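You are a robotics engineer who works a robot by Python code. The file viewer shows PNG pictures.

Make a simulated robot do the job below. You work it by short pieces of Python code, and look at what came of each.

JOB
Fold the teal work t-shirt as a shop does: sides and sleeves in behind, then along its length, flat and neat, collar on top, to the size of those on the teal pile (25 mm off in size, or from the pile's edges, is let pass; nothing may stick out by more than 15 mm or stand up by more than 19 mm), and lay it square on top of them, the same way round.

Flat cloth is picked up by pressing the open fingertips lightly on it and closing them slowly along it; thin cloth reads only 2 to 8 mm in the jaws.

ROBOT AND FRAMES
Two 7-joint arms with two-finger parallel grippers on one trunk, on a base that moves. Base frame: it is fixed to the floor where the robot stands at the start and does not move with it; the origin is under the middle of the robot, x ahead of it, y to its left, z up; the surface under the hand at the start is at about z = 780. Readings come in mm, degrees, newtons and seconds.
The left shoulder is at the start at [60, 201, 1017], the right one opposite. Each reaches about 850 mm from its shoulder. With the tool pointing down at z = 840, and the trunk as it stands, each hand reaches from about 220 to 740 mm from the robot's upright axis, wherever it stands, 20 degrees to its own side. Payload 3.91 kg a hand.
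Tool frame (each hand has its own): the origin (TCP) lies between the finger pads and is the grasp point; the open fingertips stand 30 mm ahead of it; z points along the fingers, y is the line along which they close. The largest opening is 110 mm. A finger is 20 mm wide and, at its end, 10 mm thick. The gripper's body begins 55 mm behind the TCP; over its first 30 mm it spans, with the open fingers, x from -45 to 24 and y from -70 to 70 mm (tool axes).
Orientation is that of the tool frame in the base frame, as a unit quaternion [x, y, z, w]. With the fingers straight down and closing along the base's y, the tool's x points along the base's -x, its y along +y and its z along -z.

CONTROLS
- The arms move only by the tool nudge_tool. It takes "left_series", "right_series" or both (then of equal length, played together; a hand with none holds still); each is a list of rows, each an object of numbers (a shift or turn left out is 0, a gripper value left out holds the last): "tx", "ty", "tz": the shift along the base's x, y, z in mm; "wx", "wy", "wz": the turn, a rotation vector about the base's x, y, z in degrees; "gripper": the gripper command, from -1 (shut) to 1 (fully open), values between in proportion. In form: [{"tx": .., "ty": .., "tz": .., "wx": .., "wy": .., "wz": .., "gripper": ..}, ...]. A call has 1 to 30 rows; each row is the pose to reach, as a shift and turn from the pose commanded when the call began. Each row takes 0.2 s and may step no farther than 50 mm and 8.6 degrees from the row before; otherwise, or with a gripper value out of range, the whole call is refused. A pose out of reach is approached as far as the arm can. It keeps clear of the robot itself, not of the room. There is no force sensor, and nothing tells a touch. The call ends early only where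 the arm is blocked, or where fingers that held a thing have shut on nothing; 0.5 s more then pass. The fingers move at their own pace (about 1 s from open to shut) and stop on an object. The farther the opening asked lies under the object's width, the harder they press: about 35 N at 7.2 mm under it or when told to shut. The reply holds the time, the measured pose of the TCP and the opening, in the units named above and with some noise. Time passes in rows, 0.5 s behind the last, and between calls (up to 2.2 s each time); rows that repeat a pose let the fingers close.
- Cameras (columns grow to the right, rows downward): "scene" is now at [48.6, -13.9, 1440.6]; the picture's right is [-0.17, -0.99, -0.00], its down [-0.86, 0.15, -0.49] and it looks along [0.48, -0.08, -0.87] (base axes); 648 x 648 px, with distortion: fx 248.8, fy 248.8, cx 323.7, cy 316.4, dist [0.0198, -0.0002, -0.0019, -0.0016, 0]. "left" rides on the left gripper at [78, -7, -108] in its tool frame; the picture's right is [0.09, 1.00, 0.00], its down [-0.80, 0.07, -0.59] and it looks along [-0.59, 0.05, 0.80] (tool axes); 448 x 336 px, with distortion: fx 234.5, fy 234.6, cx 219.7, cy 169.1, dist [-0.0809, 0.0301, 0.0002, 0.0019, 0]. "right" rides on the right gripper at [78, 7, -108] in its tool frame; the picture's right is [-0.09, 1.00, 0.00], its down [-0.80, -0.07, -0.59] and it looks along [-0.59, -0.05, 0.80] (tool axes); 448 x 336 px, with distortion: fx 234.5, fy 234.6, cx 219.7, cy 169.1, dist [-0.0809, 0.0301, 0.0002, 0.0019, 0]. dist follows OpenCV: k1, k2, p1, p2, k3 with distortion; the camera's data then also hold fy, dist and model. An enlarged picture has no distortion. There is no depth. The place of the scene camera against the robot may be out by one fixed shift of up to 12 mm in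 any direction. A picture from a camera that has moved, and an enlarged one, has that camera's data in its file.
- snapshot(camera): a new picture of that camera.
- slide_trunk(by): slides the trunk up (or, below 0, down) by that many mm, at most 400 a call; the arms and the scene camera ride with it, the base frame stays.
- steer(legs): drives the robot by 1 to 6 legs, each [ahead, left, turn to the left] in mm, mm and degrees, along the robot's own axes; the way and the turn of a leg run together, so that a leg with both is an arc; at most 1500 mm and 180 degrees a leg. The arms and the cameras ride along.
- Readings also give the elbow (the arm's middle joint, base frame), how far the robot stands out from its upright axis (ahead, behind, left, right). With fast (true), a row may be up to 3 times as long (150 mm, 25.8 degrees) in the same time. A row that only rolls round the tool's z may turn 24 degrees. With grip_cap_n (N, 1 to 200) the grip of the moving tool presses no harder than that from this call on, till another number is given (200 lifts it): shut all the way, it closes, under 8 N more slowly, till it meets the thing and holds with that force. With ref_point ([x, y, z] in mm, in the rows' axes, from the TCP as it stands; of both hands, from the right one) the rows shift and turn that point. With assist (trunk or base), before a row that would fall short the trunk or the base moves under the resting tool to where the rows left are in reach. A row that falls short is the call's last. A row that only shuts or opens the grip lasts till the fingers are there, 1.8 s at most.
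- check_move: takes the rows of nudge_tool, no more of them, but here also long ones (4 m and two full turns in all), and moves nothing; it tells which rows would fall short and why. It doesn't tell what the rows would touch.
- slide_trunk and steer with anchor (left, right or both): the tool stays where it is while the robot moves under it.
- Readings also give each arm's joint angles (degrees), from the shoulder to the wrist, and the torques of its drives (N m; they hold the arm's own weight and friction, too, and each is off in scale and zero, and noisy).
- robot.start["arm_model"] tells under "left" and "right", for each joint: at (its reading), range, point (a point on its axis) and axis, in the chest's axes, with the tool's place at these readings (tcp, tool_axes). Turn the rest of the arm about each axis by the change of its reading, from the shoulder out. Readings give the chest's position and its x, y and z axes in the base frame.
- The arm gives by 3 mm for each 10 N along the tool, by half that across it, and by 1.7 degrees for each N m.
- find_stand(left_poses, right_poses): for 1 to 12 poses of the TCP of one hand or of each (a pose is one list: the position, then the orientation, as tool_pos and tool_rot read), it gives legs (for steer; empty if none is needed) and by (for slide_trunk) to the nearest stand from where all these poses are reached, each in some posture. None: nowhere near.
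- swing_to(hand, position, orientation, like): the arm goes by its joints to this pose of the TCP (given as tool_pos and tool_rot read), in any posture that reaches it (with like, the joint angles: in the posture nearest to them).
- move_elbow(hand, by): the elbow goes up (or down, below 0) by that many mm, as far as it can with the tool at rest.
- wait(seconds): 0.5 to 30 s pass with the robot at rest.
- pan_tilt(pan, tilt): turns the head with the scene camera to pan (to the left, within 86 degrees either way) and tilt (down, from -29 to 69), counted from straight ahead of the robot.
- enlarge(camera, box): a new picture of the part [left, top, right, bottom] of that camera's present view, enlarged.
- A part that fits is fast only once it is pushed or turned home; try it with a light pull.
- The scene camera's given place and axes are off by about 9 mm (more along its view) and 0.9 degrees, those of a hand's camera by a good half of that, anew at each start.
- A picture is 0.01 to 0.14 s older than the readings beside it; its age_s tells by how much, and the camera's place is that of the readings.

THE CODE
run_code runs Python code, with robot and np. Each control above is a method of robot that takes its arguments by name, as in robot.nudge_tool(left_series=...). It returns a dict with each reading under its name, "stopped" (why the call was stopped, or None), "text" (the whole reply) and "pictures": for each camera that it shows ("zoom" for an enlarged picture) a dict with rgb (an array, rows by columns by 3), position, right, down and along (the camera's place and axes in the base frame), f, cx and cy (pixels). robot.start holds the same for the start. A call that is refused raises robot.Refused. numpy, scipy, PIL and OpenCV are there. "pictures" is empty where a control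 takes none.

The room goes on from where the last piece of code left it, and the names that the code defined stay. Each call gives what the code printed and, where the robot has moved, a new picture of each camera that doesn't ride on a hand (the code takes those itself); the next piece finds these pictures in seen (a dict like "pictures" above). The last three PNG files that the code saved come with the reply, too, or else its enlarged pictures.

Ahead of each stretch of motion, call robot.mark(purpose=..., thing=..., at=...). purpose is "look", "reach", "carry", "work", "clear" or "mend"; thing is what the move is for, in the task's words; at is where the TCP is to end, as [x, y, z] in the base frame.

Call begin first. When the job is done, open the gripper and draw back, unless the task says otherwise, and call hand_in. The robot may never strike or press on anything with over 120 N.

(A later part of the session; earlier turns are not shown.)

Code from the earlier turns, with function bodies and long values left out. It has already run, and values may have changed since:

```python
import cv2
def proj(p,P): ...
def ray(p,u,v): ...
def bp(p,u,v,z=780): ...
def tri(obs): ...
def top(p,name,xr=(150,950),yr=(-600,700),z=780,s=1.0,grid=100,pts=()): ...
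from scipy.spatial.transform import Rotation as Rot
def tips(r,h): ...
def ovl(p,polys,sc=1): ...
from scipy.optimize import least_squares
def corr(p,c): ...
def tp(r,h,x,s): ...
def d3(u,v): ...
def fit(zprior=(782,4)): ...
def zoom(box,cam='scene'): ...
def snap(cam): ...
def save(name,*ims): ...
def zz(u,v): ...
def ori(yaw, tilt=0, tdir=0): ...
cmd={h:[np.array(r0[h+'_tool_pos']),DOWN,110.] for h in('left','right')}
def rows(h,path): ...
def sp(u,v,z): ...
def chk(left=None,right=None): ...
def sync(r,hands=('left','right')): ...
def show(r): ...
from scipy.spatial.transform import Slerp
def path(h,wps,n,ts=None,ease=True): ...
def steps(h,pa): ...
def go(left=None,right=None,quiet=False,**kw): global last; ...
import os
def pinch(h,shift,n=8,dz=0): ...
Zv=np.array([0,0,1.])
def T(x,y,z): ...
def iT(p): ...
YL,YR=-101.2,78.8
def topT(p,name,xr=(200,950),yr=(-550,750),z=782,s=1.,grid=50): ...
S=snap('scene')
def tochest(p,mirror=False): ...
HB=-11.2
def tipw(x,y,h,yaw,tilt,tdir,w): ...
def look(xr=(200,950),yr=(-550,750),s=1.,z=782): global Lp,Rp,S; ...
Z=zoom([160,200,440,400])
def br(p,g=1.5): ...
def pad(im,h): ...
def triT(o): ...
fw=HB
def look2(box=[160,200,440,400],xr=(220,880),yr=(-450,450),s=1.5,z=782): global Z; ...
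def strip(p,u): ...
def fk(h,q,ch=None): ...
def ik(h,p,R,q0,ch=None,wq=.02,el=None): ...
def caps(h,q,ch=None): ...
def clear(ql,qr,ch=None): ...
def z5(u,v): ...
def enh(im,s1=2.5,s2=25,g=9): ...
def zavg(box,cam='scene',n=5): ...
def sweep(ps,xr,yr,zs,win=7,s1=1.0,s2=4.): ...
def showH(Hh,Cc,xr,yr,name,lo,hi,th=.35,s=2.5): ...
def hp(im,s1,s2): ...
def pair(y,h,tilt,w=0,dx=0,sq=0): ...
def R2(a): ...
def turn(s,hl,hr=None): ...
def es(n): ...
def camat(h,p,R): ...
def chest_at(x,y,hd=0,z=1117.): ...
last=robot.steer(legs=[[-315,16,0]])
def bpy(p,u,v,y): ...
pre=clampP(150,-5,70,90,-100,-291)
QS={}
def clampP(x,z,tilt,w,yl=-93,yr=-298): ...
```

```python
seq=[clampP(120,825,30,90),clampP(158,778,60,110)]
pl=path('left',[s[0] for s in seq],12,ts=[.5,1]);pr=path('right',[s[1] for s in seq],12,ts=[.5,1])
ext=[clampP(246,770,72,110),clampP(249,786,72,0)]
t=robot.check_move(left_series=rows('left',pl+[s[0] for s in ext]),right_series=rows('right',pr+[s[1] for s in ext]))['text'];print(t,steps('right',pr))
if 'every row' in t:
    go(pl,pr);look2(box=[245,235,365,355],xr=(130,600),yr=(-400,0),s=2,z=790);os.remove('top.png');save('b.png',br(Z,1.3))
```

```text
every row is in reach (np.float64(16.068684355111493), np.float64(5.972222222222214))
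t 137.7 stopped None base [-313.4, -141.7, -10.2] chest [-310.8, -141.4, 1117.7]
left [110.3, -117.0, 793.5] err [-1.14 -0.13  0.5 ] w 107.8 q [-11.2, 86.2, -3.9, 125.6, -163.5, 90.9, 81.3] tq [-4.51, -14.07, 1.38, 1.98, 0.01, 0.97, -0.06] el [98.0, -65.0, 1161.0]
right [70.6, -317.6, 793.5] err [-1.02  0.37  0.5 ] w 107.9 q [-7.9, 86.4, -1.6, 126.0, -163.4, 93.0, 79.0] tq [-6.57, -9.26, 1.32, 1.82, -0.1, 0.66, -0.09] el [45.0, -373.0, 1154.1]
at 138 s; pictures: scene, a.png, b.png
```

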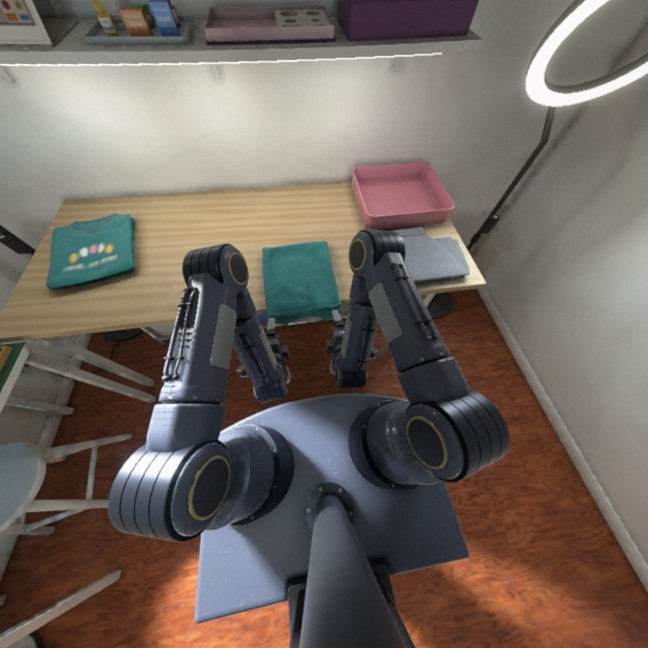

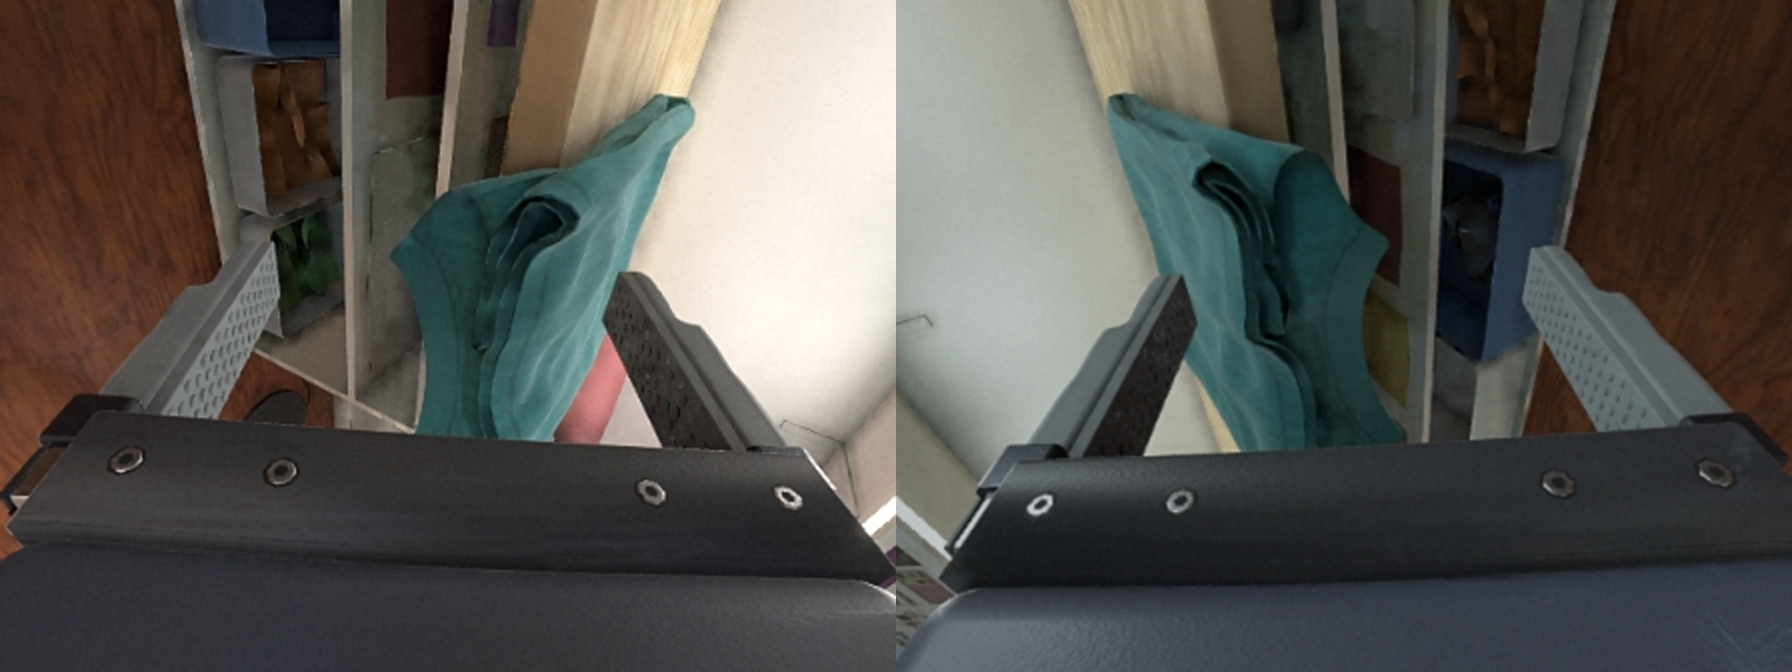

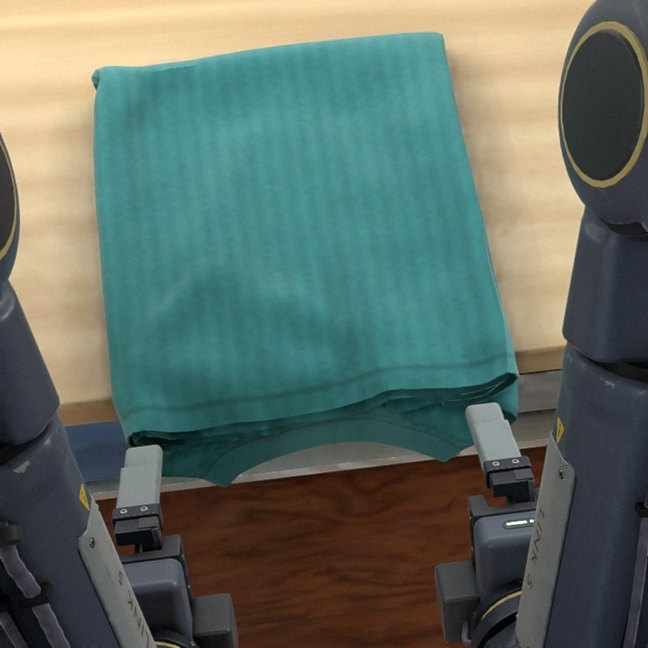

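```python
def Rq(u,v): return (Rp,(u-896)/2,v/2)
def Lq(u,v): return (Lp,u/2,v/2)
print('tipL',triT([Lq(391,258),(Z,224,486)]));print('tipR',triT([Rq(1388,246),(Z,447,462)]))
print('shR',triT([Rq(1310,150),(Z,517,417)]));print('hemR',triT([Rq(1203,168),(Z,517,376)]));print('hemL',triT([Lq(548,195),(Z,131,440)]))
print('shL',bpy(*Lq(440,195),-70),'tube top',bpy(*Lq(579,211),-88))
def bpx(p,u,v,x):
    r=iT(ray(p,u,v));o=iT(p['position']);return o+r*(x-o[0])/r[0]
print('edge top',iT(bp(*Lq(585,60),780)),iT(bp(*Rq(1216,60),780)),'edge bottom',bpx(*Lq(523,60),257),bpx(*Rq(1278,60),257))
print('nose',bpx(*Lq(694,112),525),bpx(*Rq(1108,105),525))
ext=[clampP(244,768,72,110),clampP(249,786,72,20)]
def tipsP(P):
    p,R,w=P;R=R.as_matrix();return [np.array([p+R@[x,s*y,30] for x,y in[(-10,w/2),(10,w/2),(10,w/2+10),(-10,w/2+10)]]) for s in(1,-1)]
save('a.png',ovl(Lp,tipsP(ext[0][0])+tipsP(ext[1][0]),2),ovl(Rp,tipsP(ext[0][1])+tipsP(ext[1][1]),2))
```

```text
tipL (array([ 220. , -129.5,  715.4]), [array([ 1.2, -1.2]), array([1.9, 1.9])])
tipR (array([ 208.9, -279.9,  731.4]), [array([-0.8, -0.8]), array([-0.8,  1.4])])
shR (array([ 220.5, -327.3,  759.9]), [array([-1.5, -2.1]), array([-2.2,  2. ])])
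hemR (array([ 227.9, -327.1,  801. ]), [array([-0.5, -0.7]), array([-0.8,  0.7])])
hemL (array([223.6, -79.4, 786.6]), [array([ 0.9, -1.2]), array([1.7, 0.8])])
shL [165.79 -70.   767.65] tube top [236.71 -88.   797.33]
edge top [257.7  -33.63 780.  ] [ 253.02 -359.59  780.  ] edge bottom [257.   -37.16 753.61] [ 257.   -355.66  751.77]
nose [525.   -76.47 817.  ] [ 525.   -320.66  802.65]
at 138 s; pictures: a.png
```

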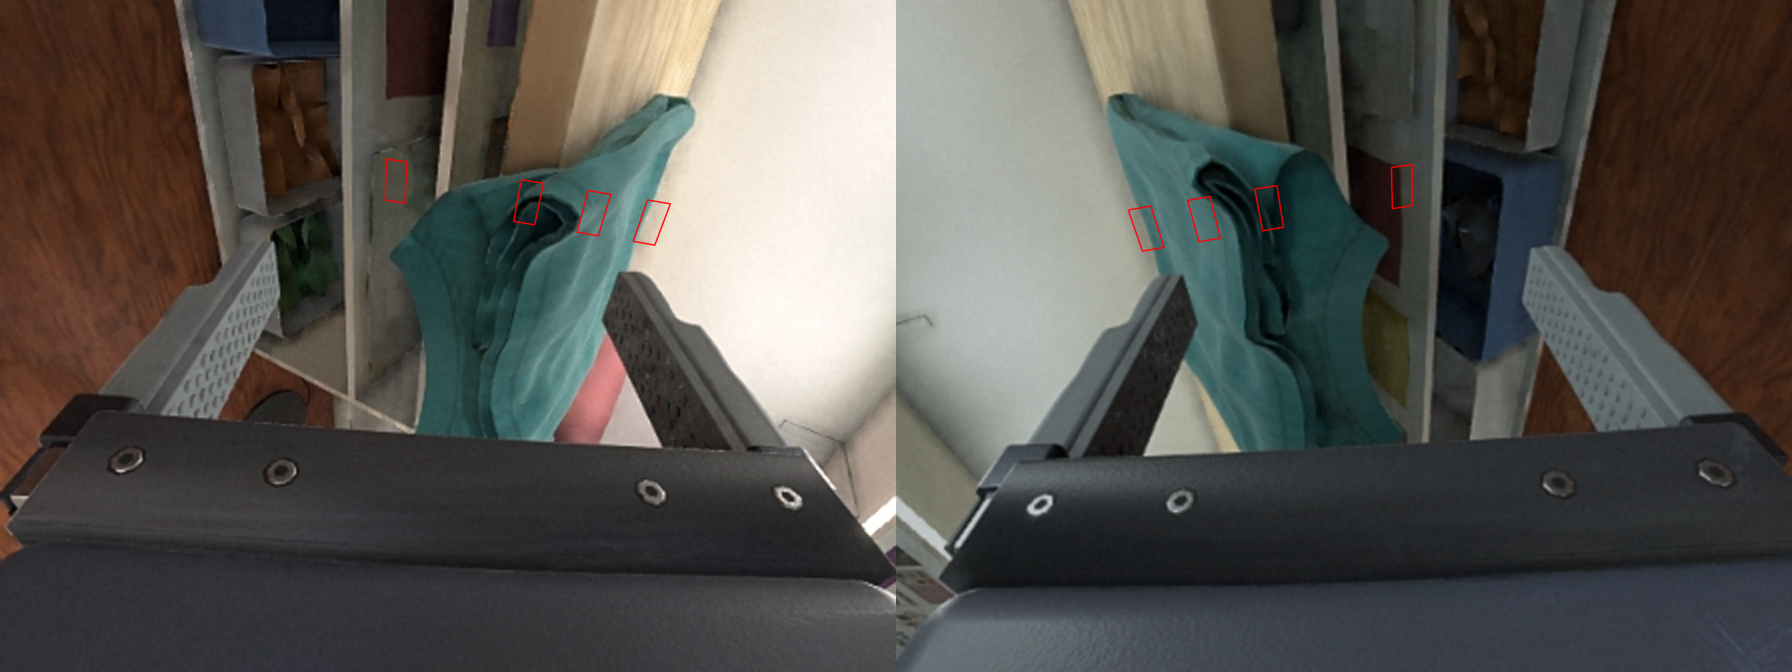

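```python
def low(xl,zl,w,t): return clampP(xl+w/2*np.cos(np.radians(t)),zl+w/2*np.sin(np.radians(t)),t,w,-96,-300)
s1=[low(190,712,110,67),low(266,711,110,77)]
s2=[low(251,738,82,77),low(247.5,767,44,77),low(247.5,778,22,77),clampP(249,785,77,0,-96,-300)]
t=robot.check_move(left_series=rows('left',[s[0] for s in s1+s2]),right_series=rows('right',[s[1] for s in s1+s2]))['text'];print(t)
if 'every row' in t:
    go(path('left',[s[0] for s in s1],9),path('right',[s[1] for s in s1],9));look();os.remove('top.png')
```

```text
every row is in reach
t 139.9 stopped None base [-313.4, -141.7, -10.2] chest [-310.5, -141.3, 1118.1]
left [224.1, -142.0, 771.7] err [-1.65  0.56  0.36] w 107.8 q [-21.6, 96.2, -19.7, 100.9, -159.4, 85.6, 94.4] tq [-4.93, -16.41, -0.41, 0.31, 0.18, 1.2, -0.06] el [67.0, -135.0, 1126.0]
right [185.0, -342.4, 771.4] err [-1.13  0.28  0.06] w 107.9 q [-19.8, 95.8, -19.4, 101.7, -159.0, 86.6, 94.3] tq [-8.02, -10.6, -0.09, 0.34, 0.15, 0.85, -0.06] el [43.0, -289.0, 1125.0]
at 140 s; pictures: scene, a.png
```

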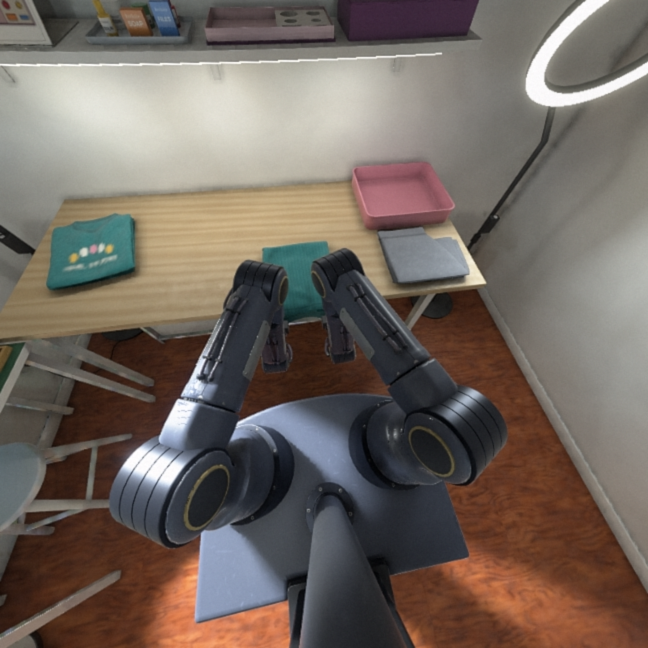

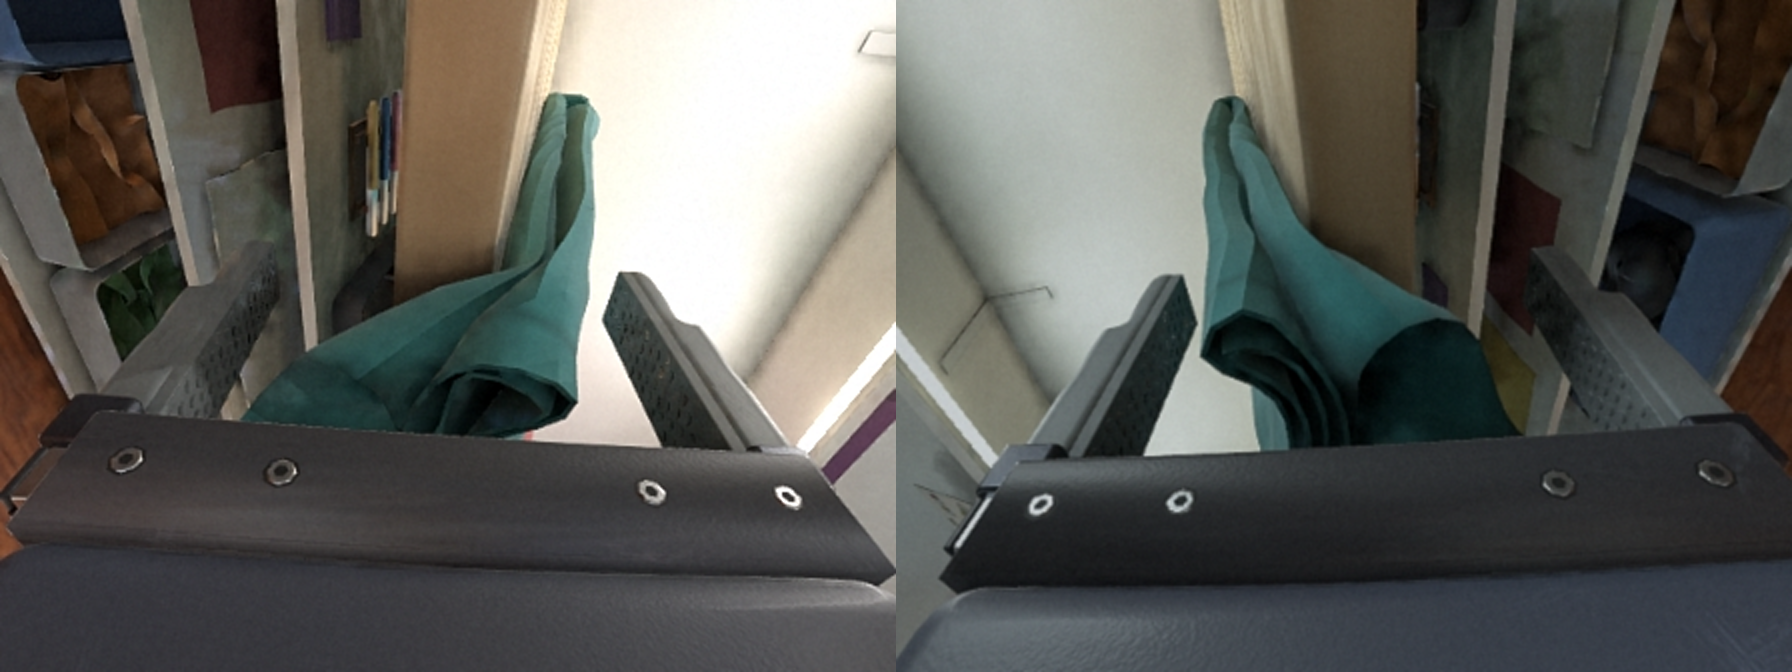

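```python
ts=[.33,.63,.8,1]
pl=path('left',[s[0] for s in s2],12,ts=ts,ease=False);pr=path('right',[s[1] for s in s2],12,ts=ts,ease=False)
go(pl+[pl[-1]],pr+[pr[-1]]);look2(box=[245,235,365,355]);os.remove('top.png');save('b.png',br(Z,1.3))
```

```text
t 148.1 stopped None base [-313.4, -141.7, -10.2] chest [-310.8, -141.2, 1118.6]
left [195.8, -136.5, 792.8] err [-1.14  0.36  1.05] w 8.5 q [-21.7, 93.8, -17.1, 108.1, -159.2, 91.5, 93.8] tq [-3.99, -13.56, 0.11, 1.18, 0.02, 0.41, -0.05] el [68.0, -132.0, 1141.0]
right [156.4, -336.5, 792.5] err [-0.91  0.47  0.75] w 7.3 q [-27.7, 96.3, -22.9, 108.9, -153.3, 89.0, 101.8] tq [-6.69, -9.04, -0.47, 1.08, 0.11, 0.42, -0.04] el [31.0, -246.0, 1137.0]
at 148 s; pictures: scene, a.png, b.png
```

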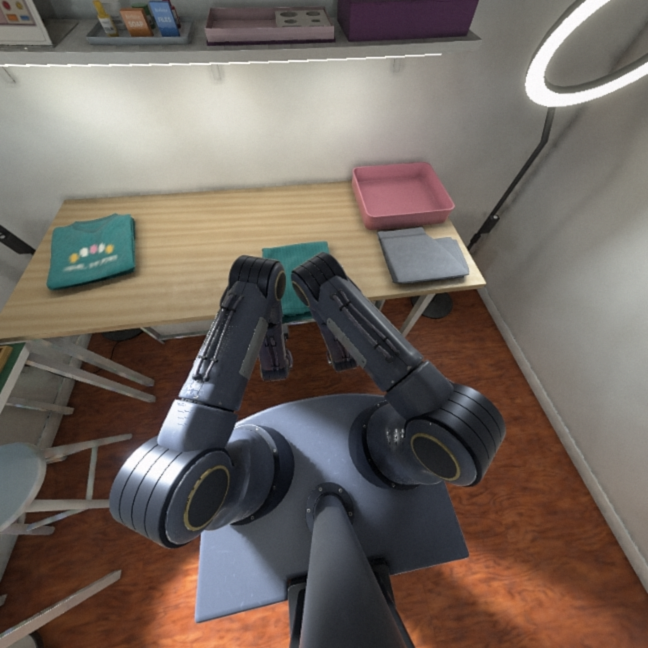

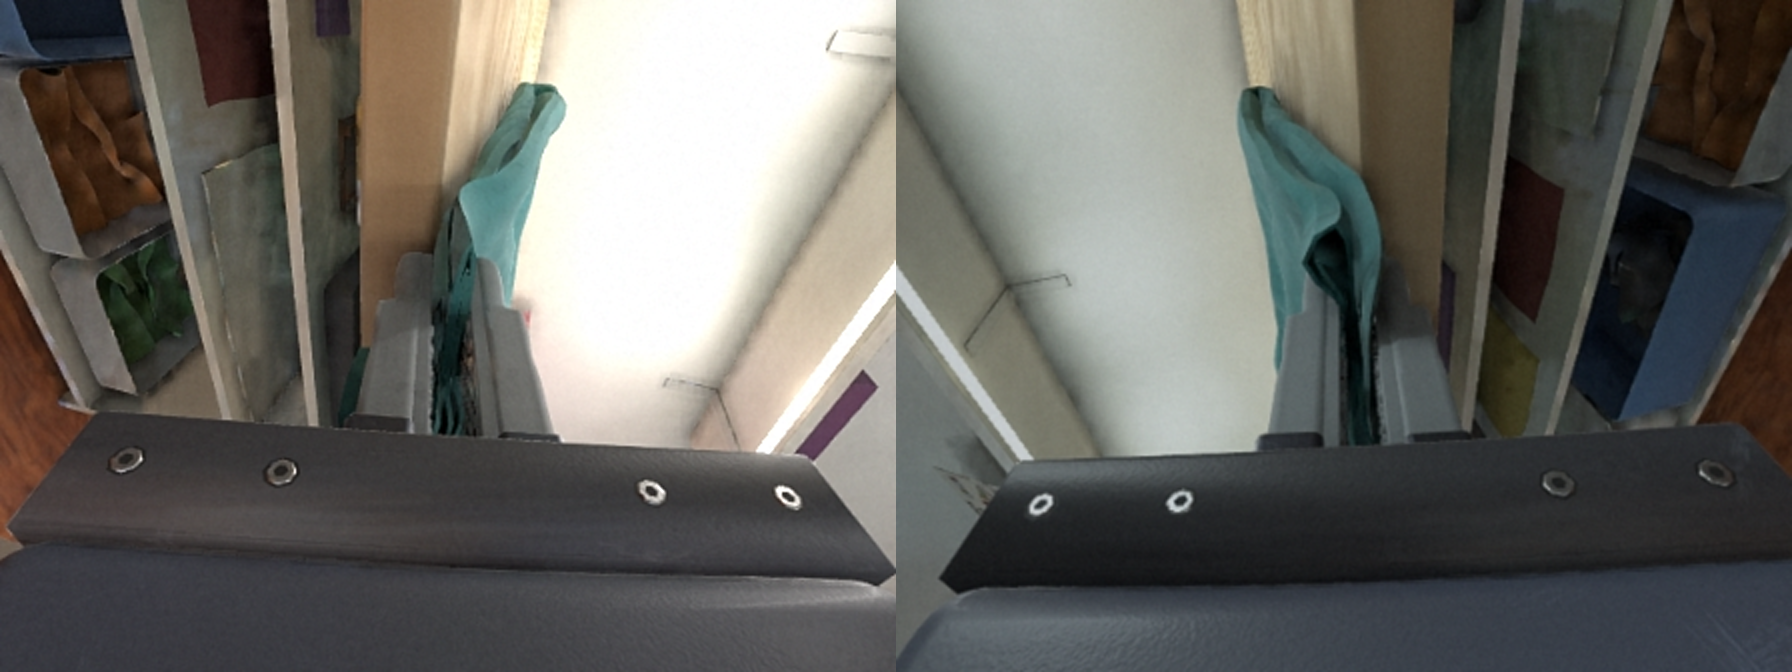

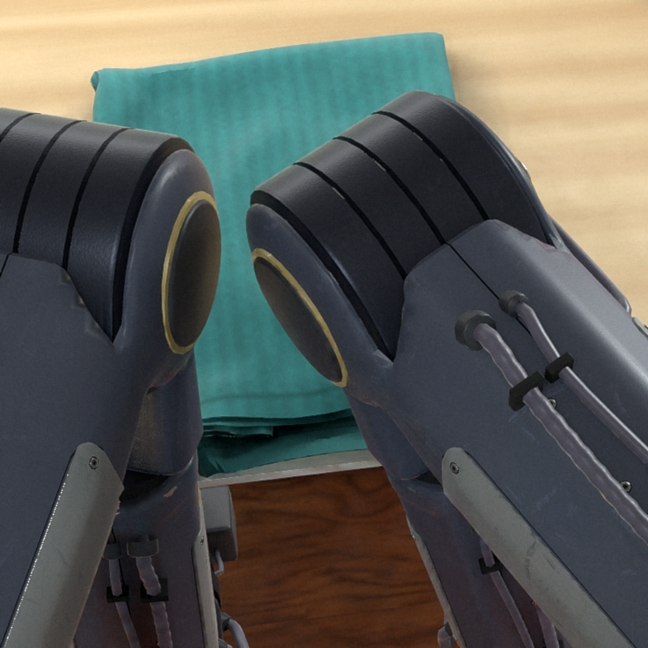

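```python
def ik_sw(h,p,R,q0,sw,ch=None,lim=True):
    # sw: swivel of the elbow, degrees outward from the vertical plane
    Rm=R.as_matrix();sg=1 if h=='left' else -1
    def res(q):
        t,Rt,P=fk(h,q,ch);return np.r_[t-p,Rot.from_matrix(Rt@Rm.T).as_rotvec()*300,(swiv(h,P)-sw)*3]
    f=least_squares(res,np.array(q0,float));return f.x,np.abs(f.fun).max()
def swiv(h,P):
    a=P[5]-P[1];a/=np.linalg.norm(a);up=Zv-a*a[2];up/=np.linalg.norm(up);side=np.cross(up,a)*(1 if h=='left' else -1);e=P[3]-P[1]
    return np.degrees(np.arctan2(e@side,e@up))
for h in('left','right'):
    q=last[h+'_joint angles'];print(h,'now',swiv(h,fk(h,q)[2]))
    for sw in(-20,0,20,40,60):
        q,e=ik_sw(h,cmd[h][0],cmd[h][1],q,sw);print(sw,q.round(0),round(e,1))
def hold(x,z,tilt): return clampP(x,z,tilt,0,-96,-300)
for nm,seq in(('a',[hold(255,860,60),hold(290,980,35),hold(320,1100,20),hold(330,1170,15)]),('b',[hold(255,860,75),hold(290,980,70),hold(320,1100,60),hold(330,1170,50)]),('c',[hold(255,830,45),hold(290,950,15),hold(320,1100,10),hold(330,1170,10)])):
    print(nm,end=' ');chk([s[0] for s in seq],[s[1] for s in seq])
```

```text
left now 2.267072051791947
-20 [ -38.  101.  -29.  108. -148.   82.  110.] 0.0
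0 [ -23.   94.  -18.  108. -158.   90.   95.] 0.0
20 [  -8.   91.   -6.  108. -170.   95.   79.] 0.0
40 [   7.   91.    6.  108. -182.   96.   62.] 0.0
60 [  22.   94.   18.  108. -195.   93.   46.] 0.0
right now -7.760185457522663
-20 [ -36.  100.  -29.  109. -148.   83.  111.] 0.0
0 [ -22.   94.  -19.  109. -158.   91.   96.] 0.0
20 [  -7.   91.   -7.  109. -170.   96.   80.] 0.0
40 [   9.   91.    6.  109. -182.   97.   63.] 0.0
60 [  24.   94.   18.  109. -195.   94.   46.] 0.0
a left hand would fall short: row 3 (row 3: the arm would meet the other arm; short by 98.0 mm and 11.0 degrees; another posture of the arm reaches the last pose; with assist the robot looks for a place from which the rows are in reach)
b every row is in reach
c left hand would fall short: row 2 (row 2: the arm would meet the other arm; short by 13.0 mm and 3.0 degrees; another posture of the arm reaches the last pose; with assist the robot looks for a place from which the rows are in reach)
at 148 s; pictures: scene
```

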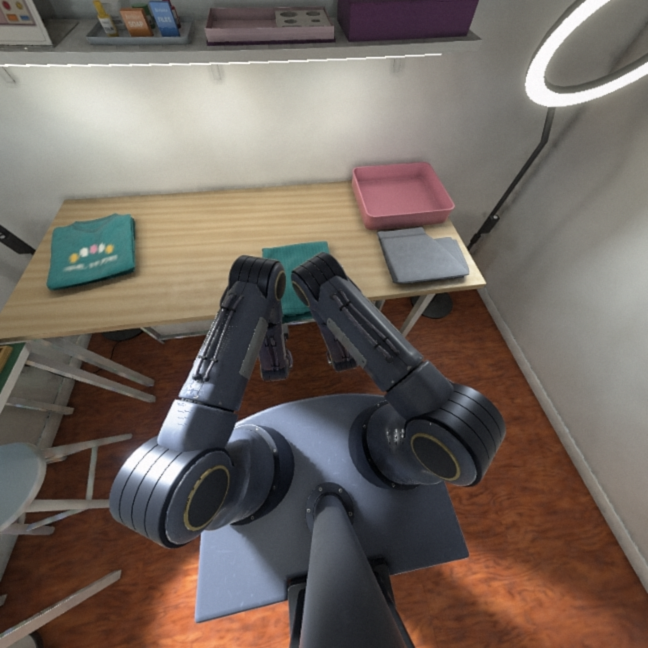

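```python
print('legs',[iT(bp(S,u,v,0)).round(0) for u,v in[(152,383),(154,399),(131,437),(120,574)]],'side table',iT(bp(S,27,345,750)).round(0))
BX,BY=-279.7,-199.8
def rel(x,y,z,tilt,w=0): return tipw(BX+x,BY+y+102,z-782,YL,tilt,fw,w),tipw(BX+x,BY+y-102,z-782,YR,tilt,fw,w)
lay=[rel(325,80,1100,25),rel(450,80,975,15),rel(580,80,865,0),rel(610,80,842,-5)]
V_={'b':[hold(252,860,75),hold(262,980,70),hold(262,1090,60),rel(450,30,1150,50),rel(320,80,1150,25)],
'b2':[hold(252,860,77),hold(262,980,77),hold(262,1090,70),rel(500,30,1150,40),rel(320,80,1150,20)],
'b3':[hold(252,860,70),hold(280,980,55),hold(300,1090,45),rel(540,30,1150,20),rel(320,80,1150,15)],
'b4':[hold(252,860,77),hold(300,980,77),hold(330,1090,77),rel(600,30,1150,30),rel(320,80,1150,15)]}
for k,v in V_.items():
    seq=v+lay;print(k,end=' ');chk([s[0] for s in seq],[s[1] for s in seq])
for h,i in(('left',0),('right',1)):
  for sw in(0,20):
    q=last[h+'_joint angles'];o=[];prev=cmd[h]
    for s in V_['b']+lay:
        for a in np.linspace(.2,1,5):
            q,e=ik_sw(h,prev[0]+a*(s[i][0]-prev[0]),Slerp([0,1],Rot.concatenate([prev[1],s[i][1]]))(a),q,sw)
        prev=s[i];o.append(q[3:].round(0).astype(int).tolist())
    print(h,sw,o)
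```

```text
legs [array([328., 769.,   0.]), array([228., 739.,   0.]), array([ 38., 821.,   0.]), array([-516.,  732.,    0.])] side table [248. 714. 750.]
b every row is in reach
b2 every row is in reach
b3 right hand would fall short: row 4 (row 4: the arm would meet the other arm; short by 69.0 mm and 23.0 degrees; another posture of the arm reaches the last pose; with assist the robot looks for a place from which the rows are in reach)
b4 right hand would fall short: row 7 (row 7: the arm would meet the robot's body; short by 176.0 mm and 9.0 degrees; another posture of the arm reaches the last pose; with assist the robot looks for a place from which the rows are in reach)
left 0 [[119, -159, 84, 94], [128, -158, 61, 86], [123, -135, 24, 58], [127, -50, 19, -29], [126, -4, 54, -81], [133, -5, 42, -80], [117, -2, 27, -84], [73, 0, 50, -88], [56, 0, 62, -88]]
left 20 [[119, -167, 89, 77], [128, -157, 68, 67], [123, -124, 39, 35], [127, -74, 35, -10], [126, -24, 58, -59], [133, -29, 48, -54], [117, -40, 34, -52], [73, -26, 53, -72], [56, -22, 64, -77]]
right 0 [[120, -158, 85, 94], [129, -158, 62, 86], [124, -135, 25, 58], [125, -60, 28, -12], [117, -22, 58, -32], [124, -25, 48, -28], [109, -13, 33, -51], [66, 0, 54, -71], [48, 2, 66, -73]]
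right 20 [[120, -167, 91, 77], [129, -157, 69, 68], [124, -124, 39, 36], [125, -77, 45, 0], [117, -39, 67, -15], [124, -44, 59, -9], [109, -44, 41, -26], [66, -24, 56, -58], [48, -20, 67, -64]]
at 148 s; pictures: scene
```

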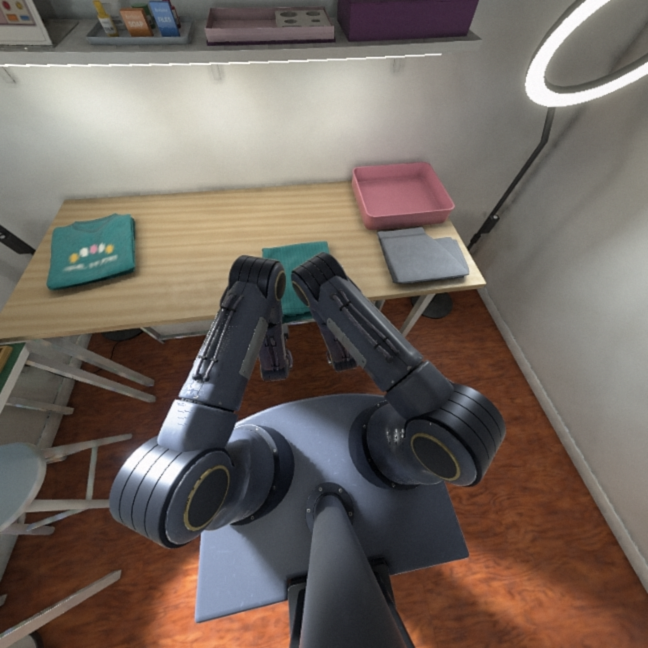

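```python
robot.mark(purpose='carry',thing='folded teal t-shirt, to the teal pile',at=[float(a) for a in T(730,590,865)])
seq=[hold(252,860,75),hold(264,980,70),hold(280,1060,63)]
pl=path('left',[s[0] for s in seq],16);pr=path('right',[s[1] for s in seq],16)
t=robot.check_move(left_series=rows('left',pl),right_series=rows('right',pr))['text'];print(t)
if 'every row' in t:
    go(pl,pr);look();os.remove('top.png')
    for h in cmd: print(h,swiv(h,fk(h,last[h+'_joint angles'])[2]))
```

```text
every row is in reach
t 151.9 stopped None base [-313.4, -141.7, -10.2] chest [-311.2, -141.1, 1117.7]
left [229.0, -143.3, 1074.3] err [-0.8   0.07  0.68] w 8.1 q [-42.5, 33.2, -25.0, 123.0, -144.5, 35.6, 63.7] tq [-2.74, -9.57, 0.25, -4.82, -0.33, 1.16, 0.01] el [-87.0, 2.0, 1426.0]
right [189.2, -343.4, 1073.7] err [-0.98  0.08  0.08] w 7.1 q [-51.1, 35.2, -37.2, 124.3, -149.0, 32.5, 73.1] tq [-4.44, -5.7, -0.13, -3.83, -0.25, 0.89, 0.02] el [-161.0, -324.0, 1429.0]
left 5.4614892444243734
right -1.4134617262523321
at 152 s; pictures: scene, a.png
```

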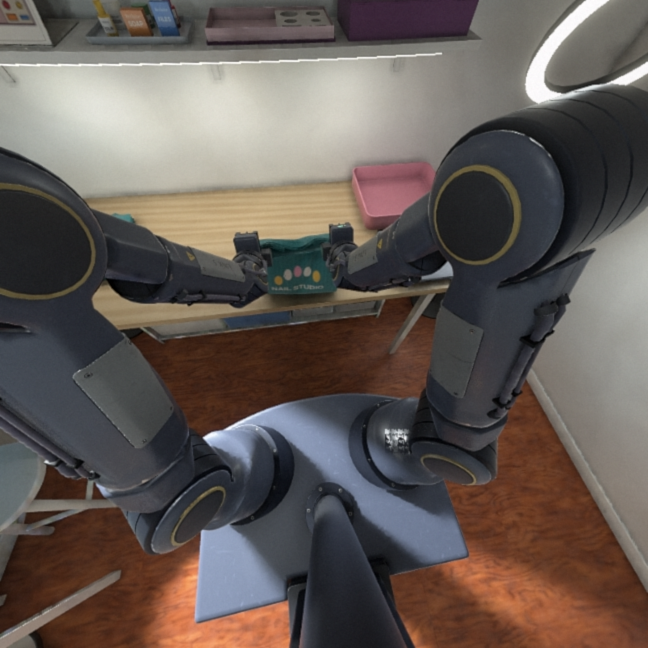

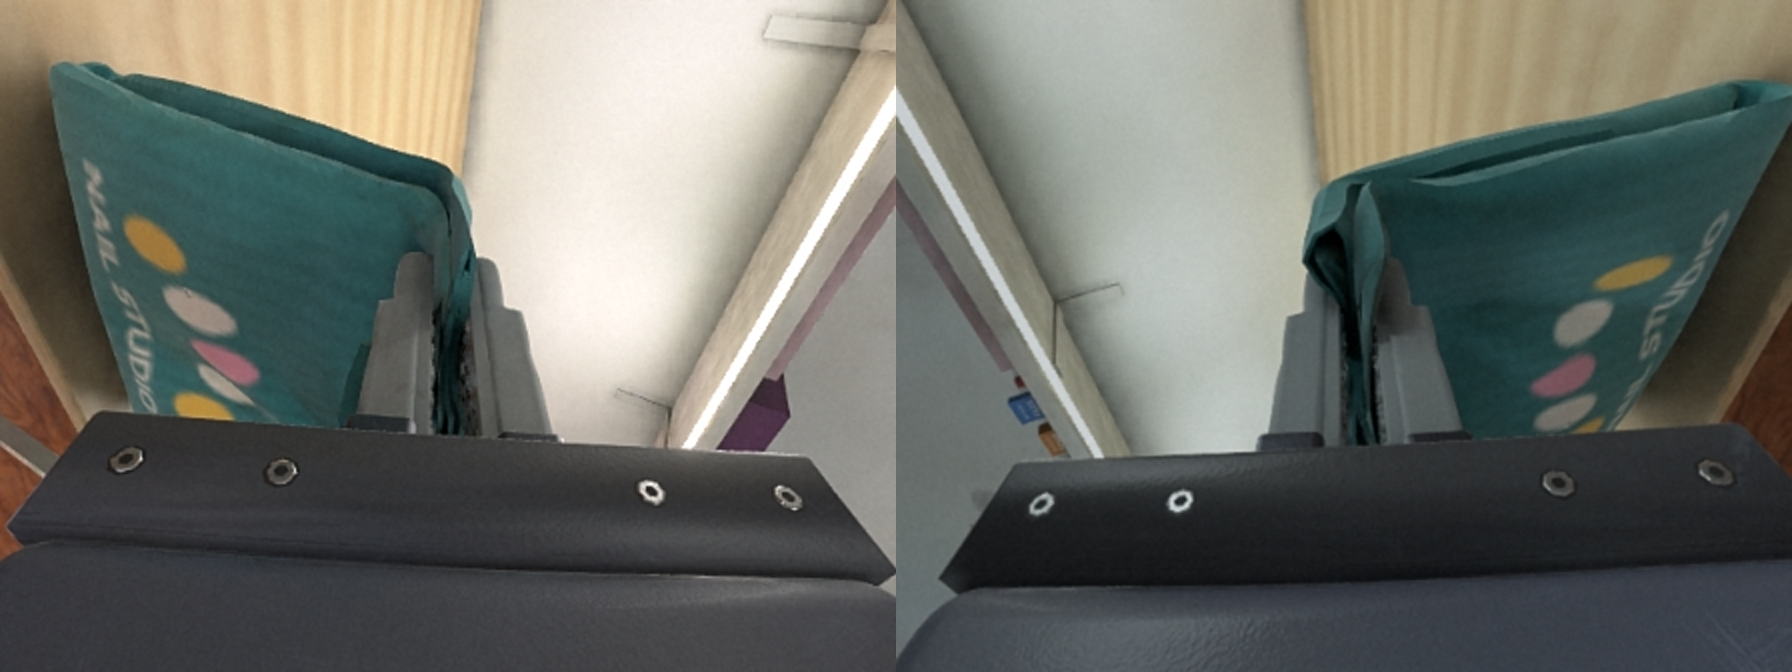

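```python
seq=[rel(535,8,1125,58),rel(450,35,1150,48),rel(345,80,1150,28)]
pl=path('left',[s[0] for s in seq],16);pr=path('right',[s[1] for s in seq],16)
lay=[rel(335,80,1100,25),rel(450,80,975,15),rel(580,80,865,0),rel(610,80,842,-5)]
t=robot.check_move(left_series=rows('left',pl+[s[0] for s in lay]),right_series=rows('right',pr+[s[1] for s in lay]))['text'];print(t)
if 'every row' in t:
    go(pl,pr);look();os.remove('top.png')
    for h in cmd: print(h,swiv(h,fk(h,last[h+'_joint angles'])[2]))
```

```text
every row is in reach
t 157.9 stopped None base [-313.4, -141.7, -10.2] chest [-312.2, -140.4, 1118.0]
left [45.2, -26.7, 1177.1] err [-1.58  0.71  0.61] w 8.0 q [-75.8, -19.6, -34.3, 125.7, -47.8, 68.1, -36.2] tq [-0.73, 4.05, 2.53, -6.24, -0.4, -0.29, -0.04] el [-208.0, 261.0, 1380.0]
right [6.9, -227.1, 1177.1] err [-0.26  0.42  0.61] w 7.1 q [-75.6, 7.1, -22.4, 116.3, -36.8, 60.6, -21.3] tq [-1.69, -1.43, 0.6, -4.97, -0.58, -0.15, -0.06] el [-293.0, -427.0, 1447.0]
left 45.89928317528017
right 12.865360376801327
at 158 s; pictures: scene, a.png
```

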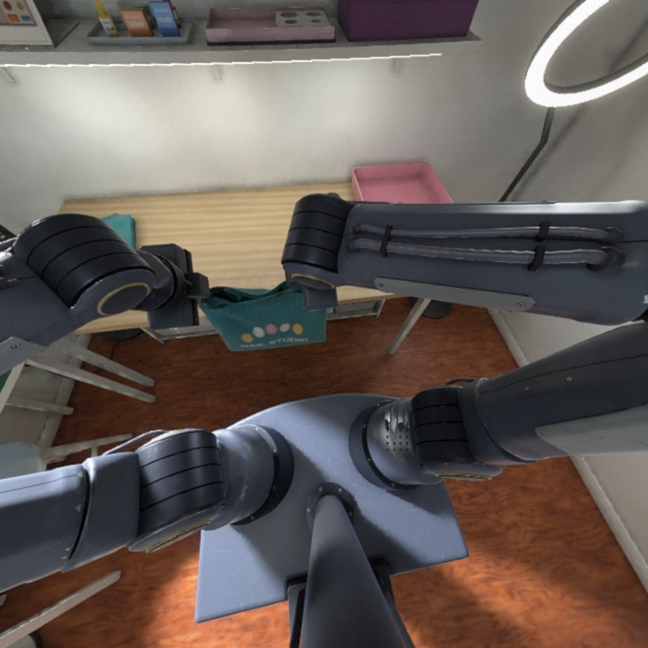

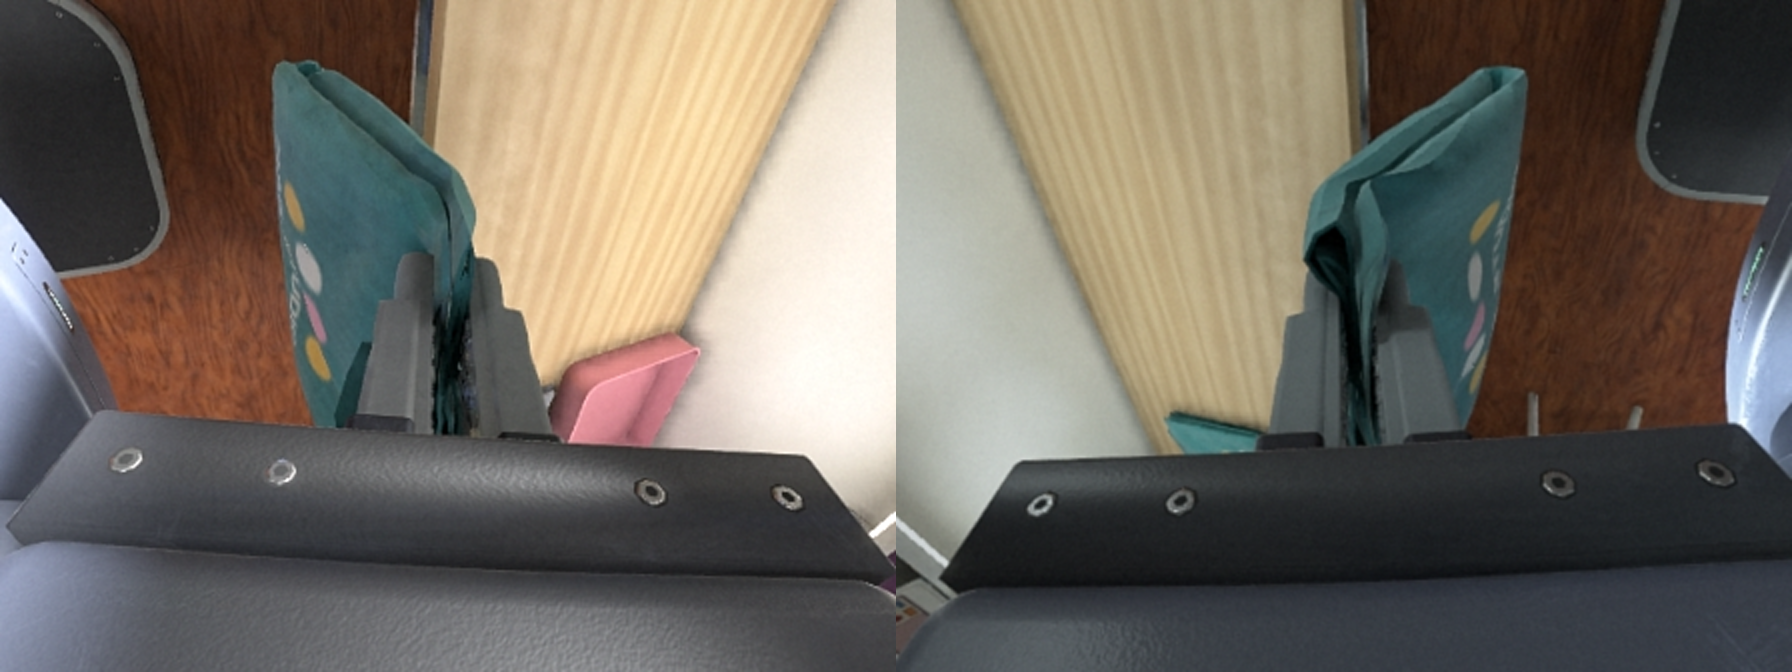

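```python
robot.mark(purpose='look',thing='free room beside the teal pile',at=[float(a) for a in cmd['left'][0]])
last=robot.pan_tilt(pan=40,tilt=30);S=snap('scene');print(last['stands out'],last['head pan, tilt'])
pts=[T(x,y,z) for x,y,z in[(90,860,1380),(400,800,1300),(90,650,1450),(600,700,1300)]]
print(proj(S,np.array(pts)).round(0))
save('a.png',cv2.resize(S['rgb'],None,fx=1.6,fy=1.6,interpolation=cv2.INTER_CUBIC))
```

```text
[360.0, 290.0, 490.0, 350.0] [40.1, 30.0]
[[172. 243.]
 [261. 252.]
 [195. 230.]
 [310. 248.]]
at 160 s; pictures: scene, a.png
```

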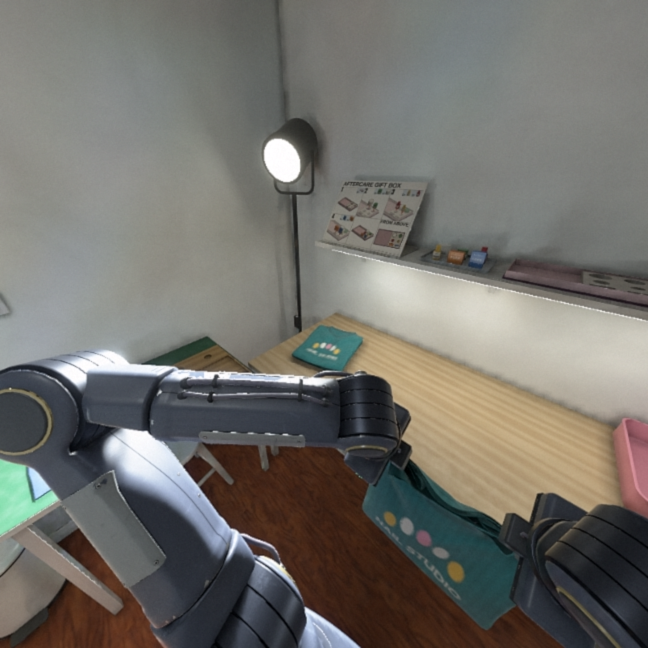

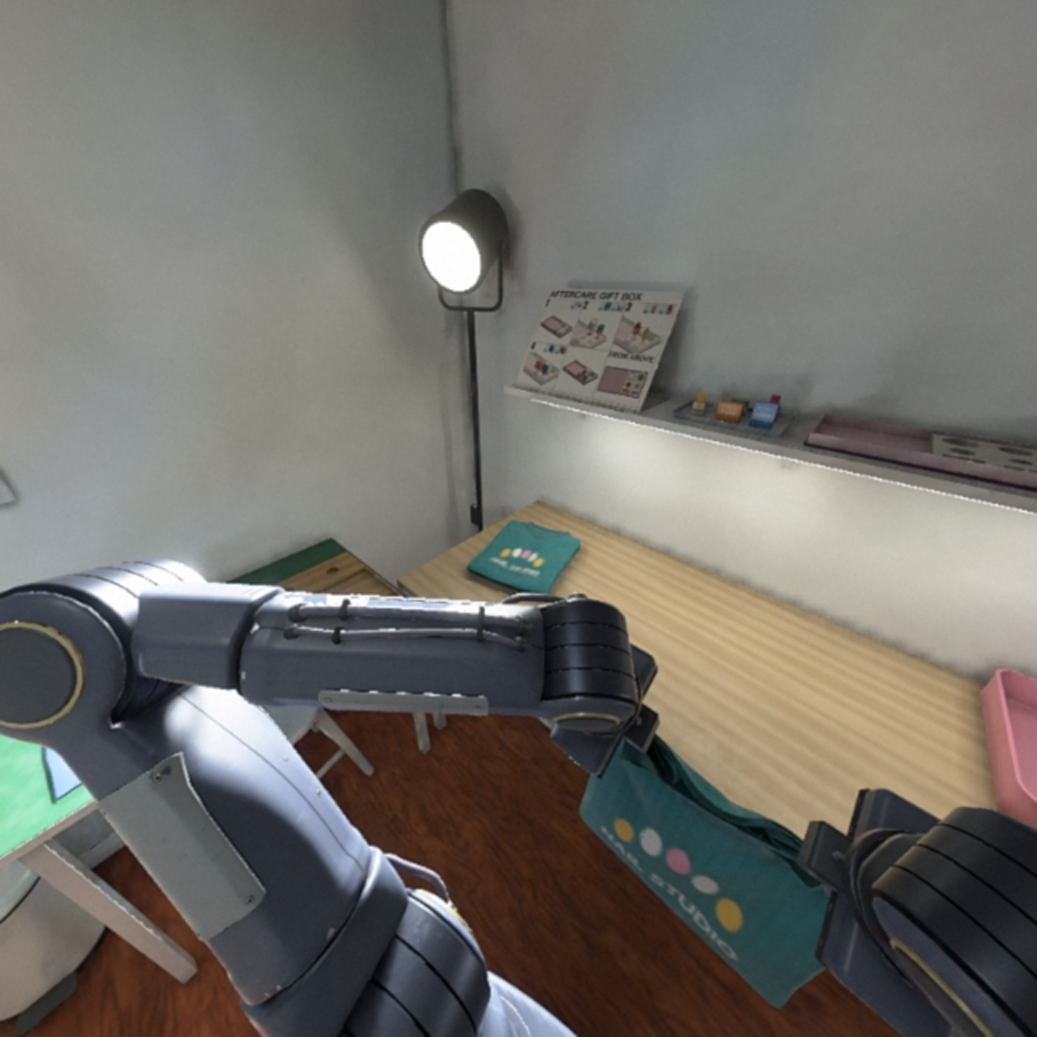

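```python
robot.mark(purpose='carry',thing='folded teal t-shirt, to the teal pile',at=[float(a) for a in T(730,590,865)])
last=robot.pan_tilt(pan=-9.7,tilt=60.9)
def leg_to(x,y,hd):
    bx,by,bh=last['robot x, y, heading'];d=T(x,y,0)[:2]-[bx,by];th=HB+hd-bh
    v=R2(-(bh+th/2))@d/np.sinc(th/360);return [float(v[0]),float(v[1]),float(th)]
lg=leg_to(60,348,13.3);print(lg)
last=robot.steer(legs=[lg]);sync(last);show(last);print(iT([*last['robot x, y, heading'][:2],0]))
look(xr=(200,950),yr=(100,950),z=810)
```

```text
[406.23723092463473, 502.27036639678215, 12.3]
t 165.0 stopped None base [134.6, 311.7, 1.1] chest [131.7, 314.8, 1118.0]
left [458.5, 498.9, 1177.0] err [0. 0. 0.] w 8.0 q [-75.8, -19.6, -34.4, 125.7, -47.8, 68.1, -36.4] tq [-0.54, 3.61, 2.58, -6.37, -0.39, -0.32, 0.03] el [152.0, 729.0, 1380.0]
right [461.7, 294.4, 1177.2] err [0. 0. 0.] w 7.1 q [-75.6, 7.1, -22.4, 116.3, -36.8, 60.6, -21.3] tq [-2.16, -1.52, 0.78, -5.18, -0.56, -0.1, -0.06] el [208.0, 37.0, 1447.0]
[ 71.49 331.91   0.  ]
at 165 s; pictures: scene, a.png, top.png
```

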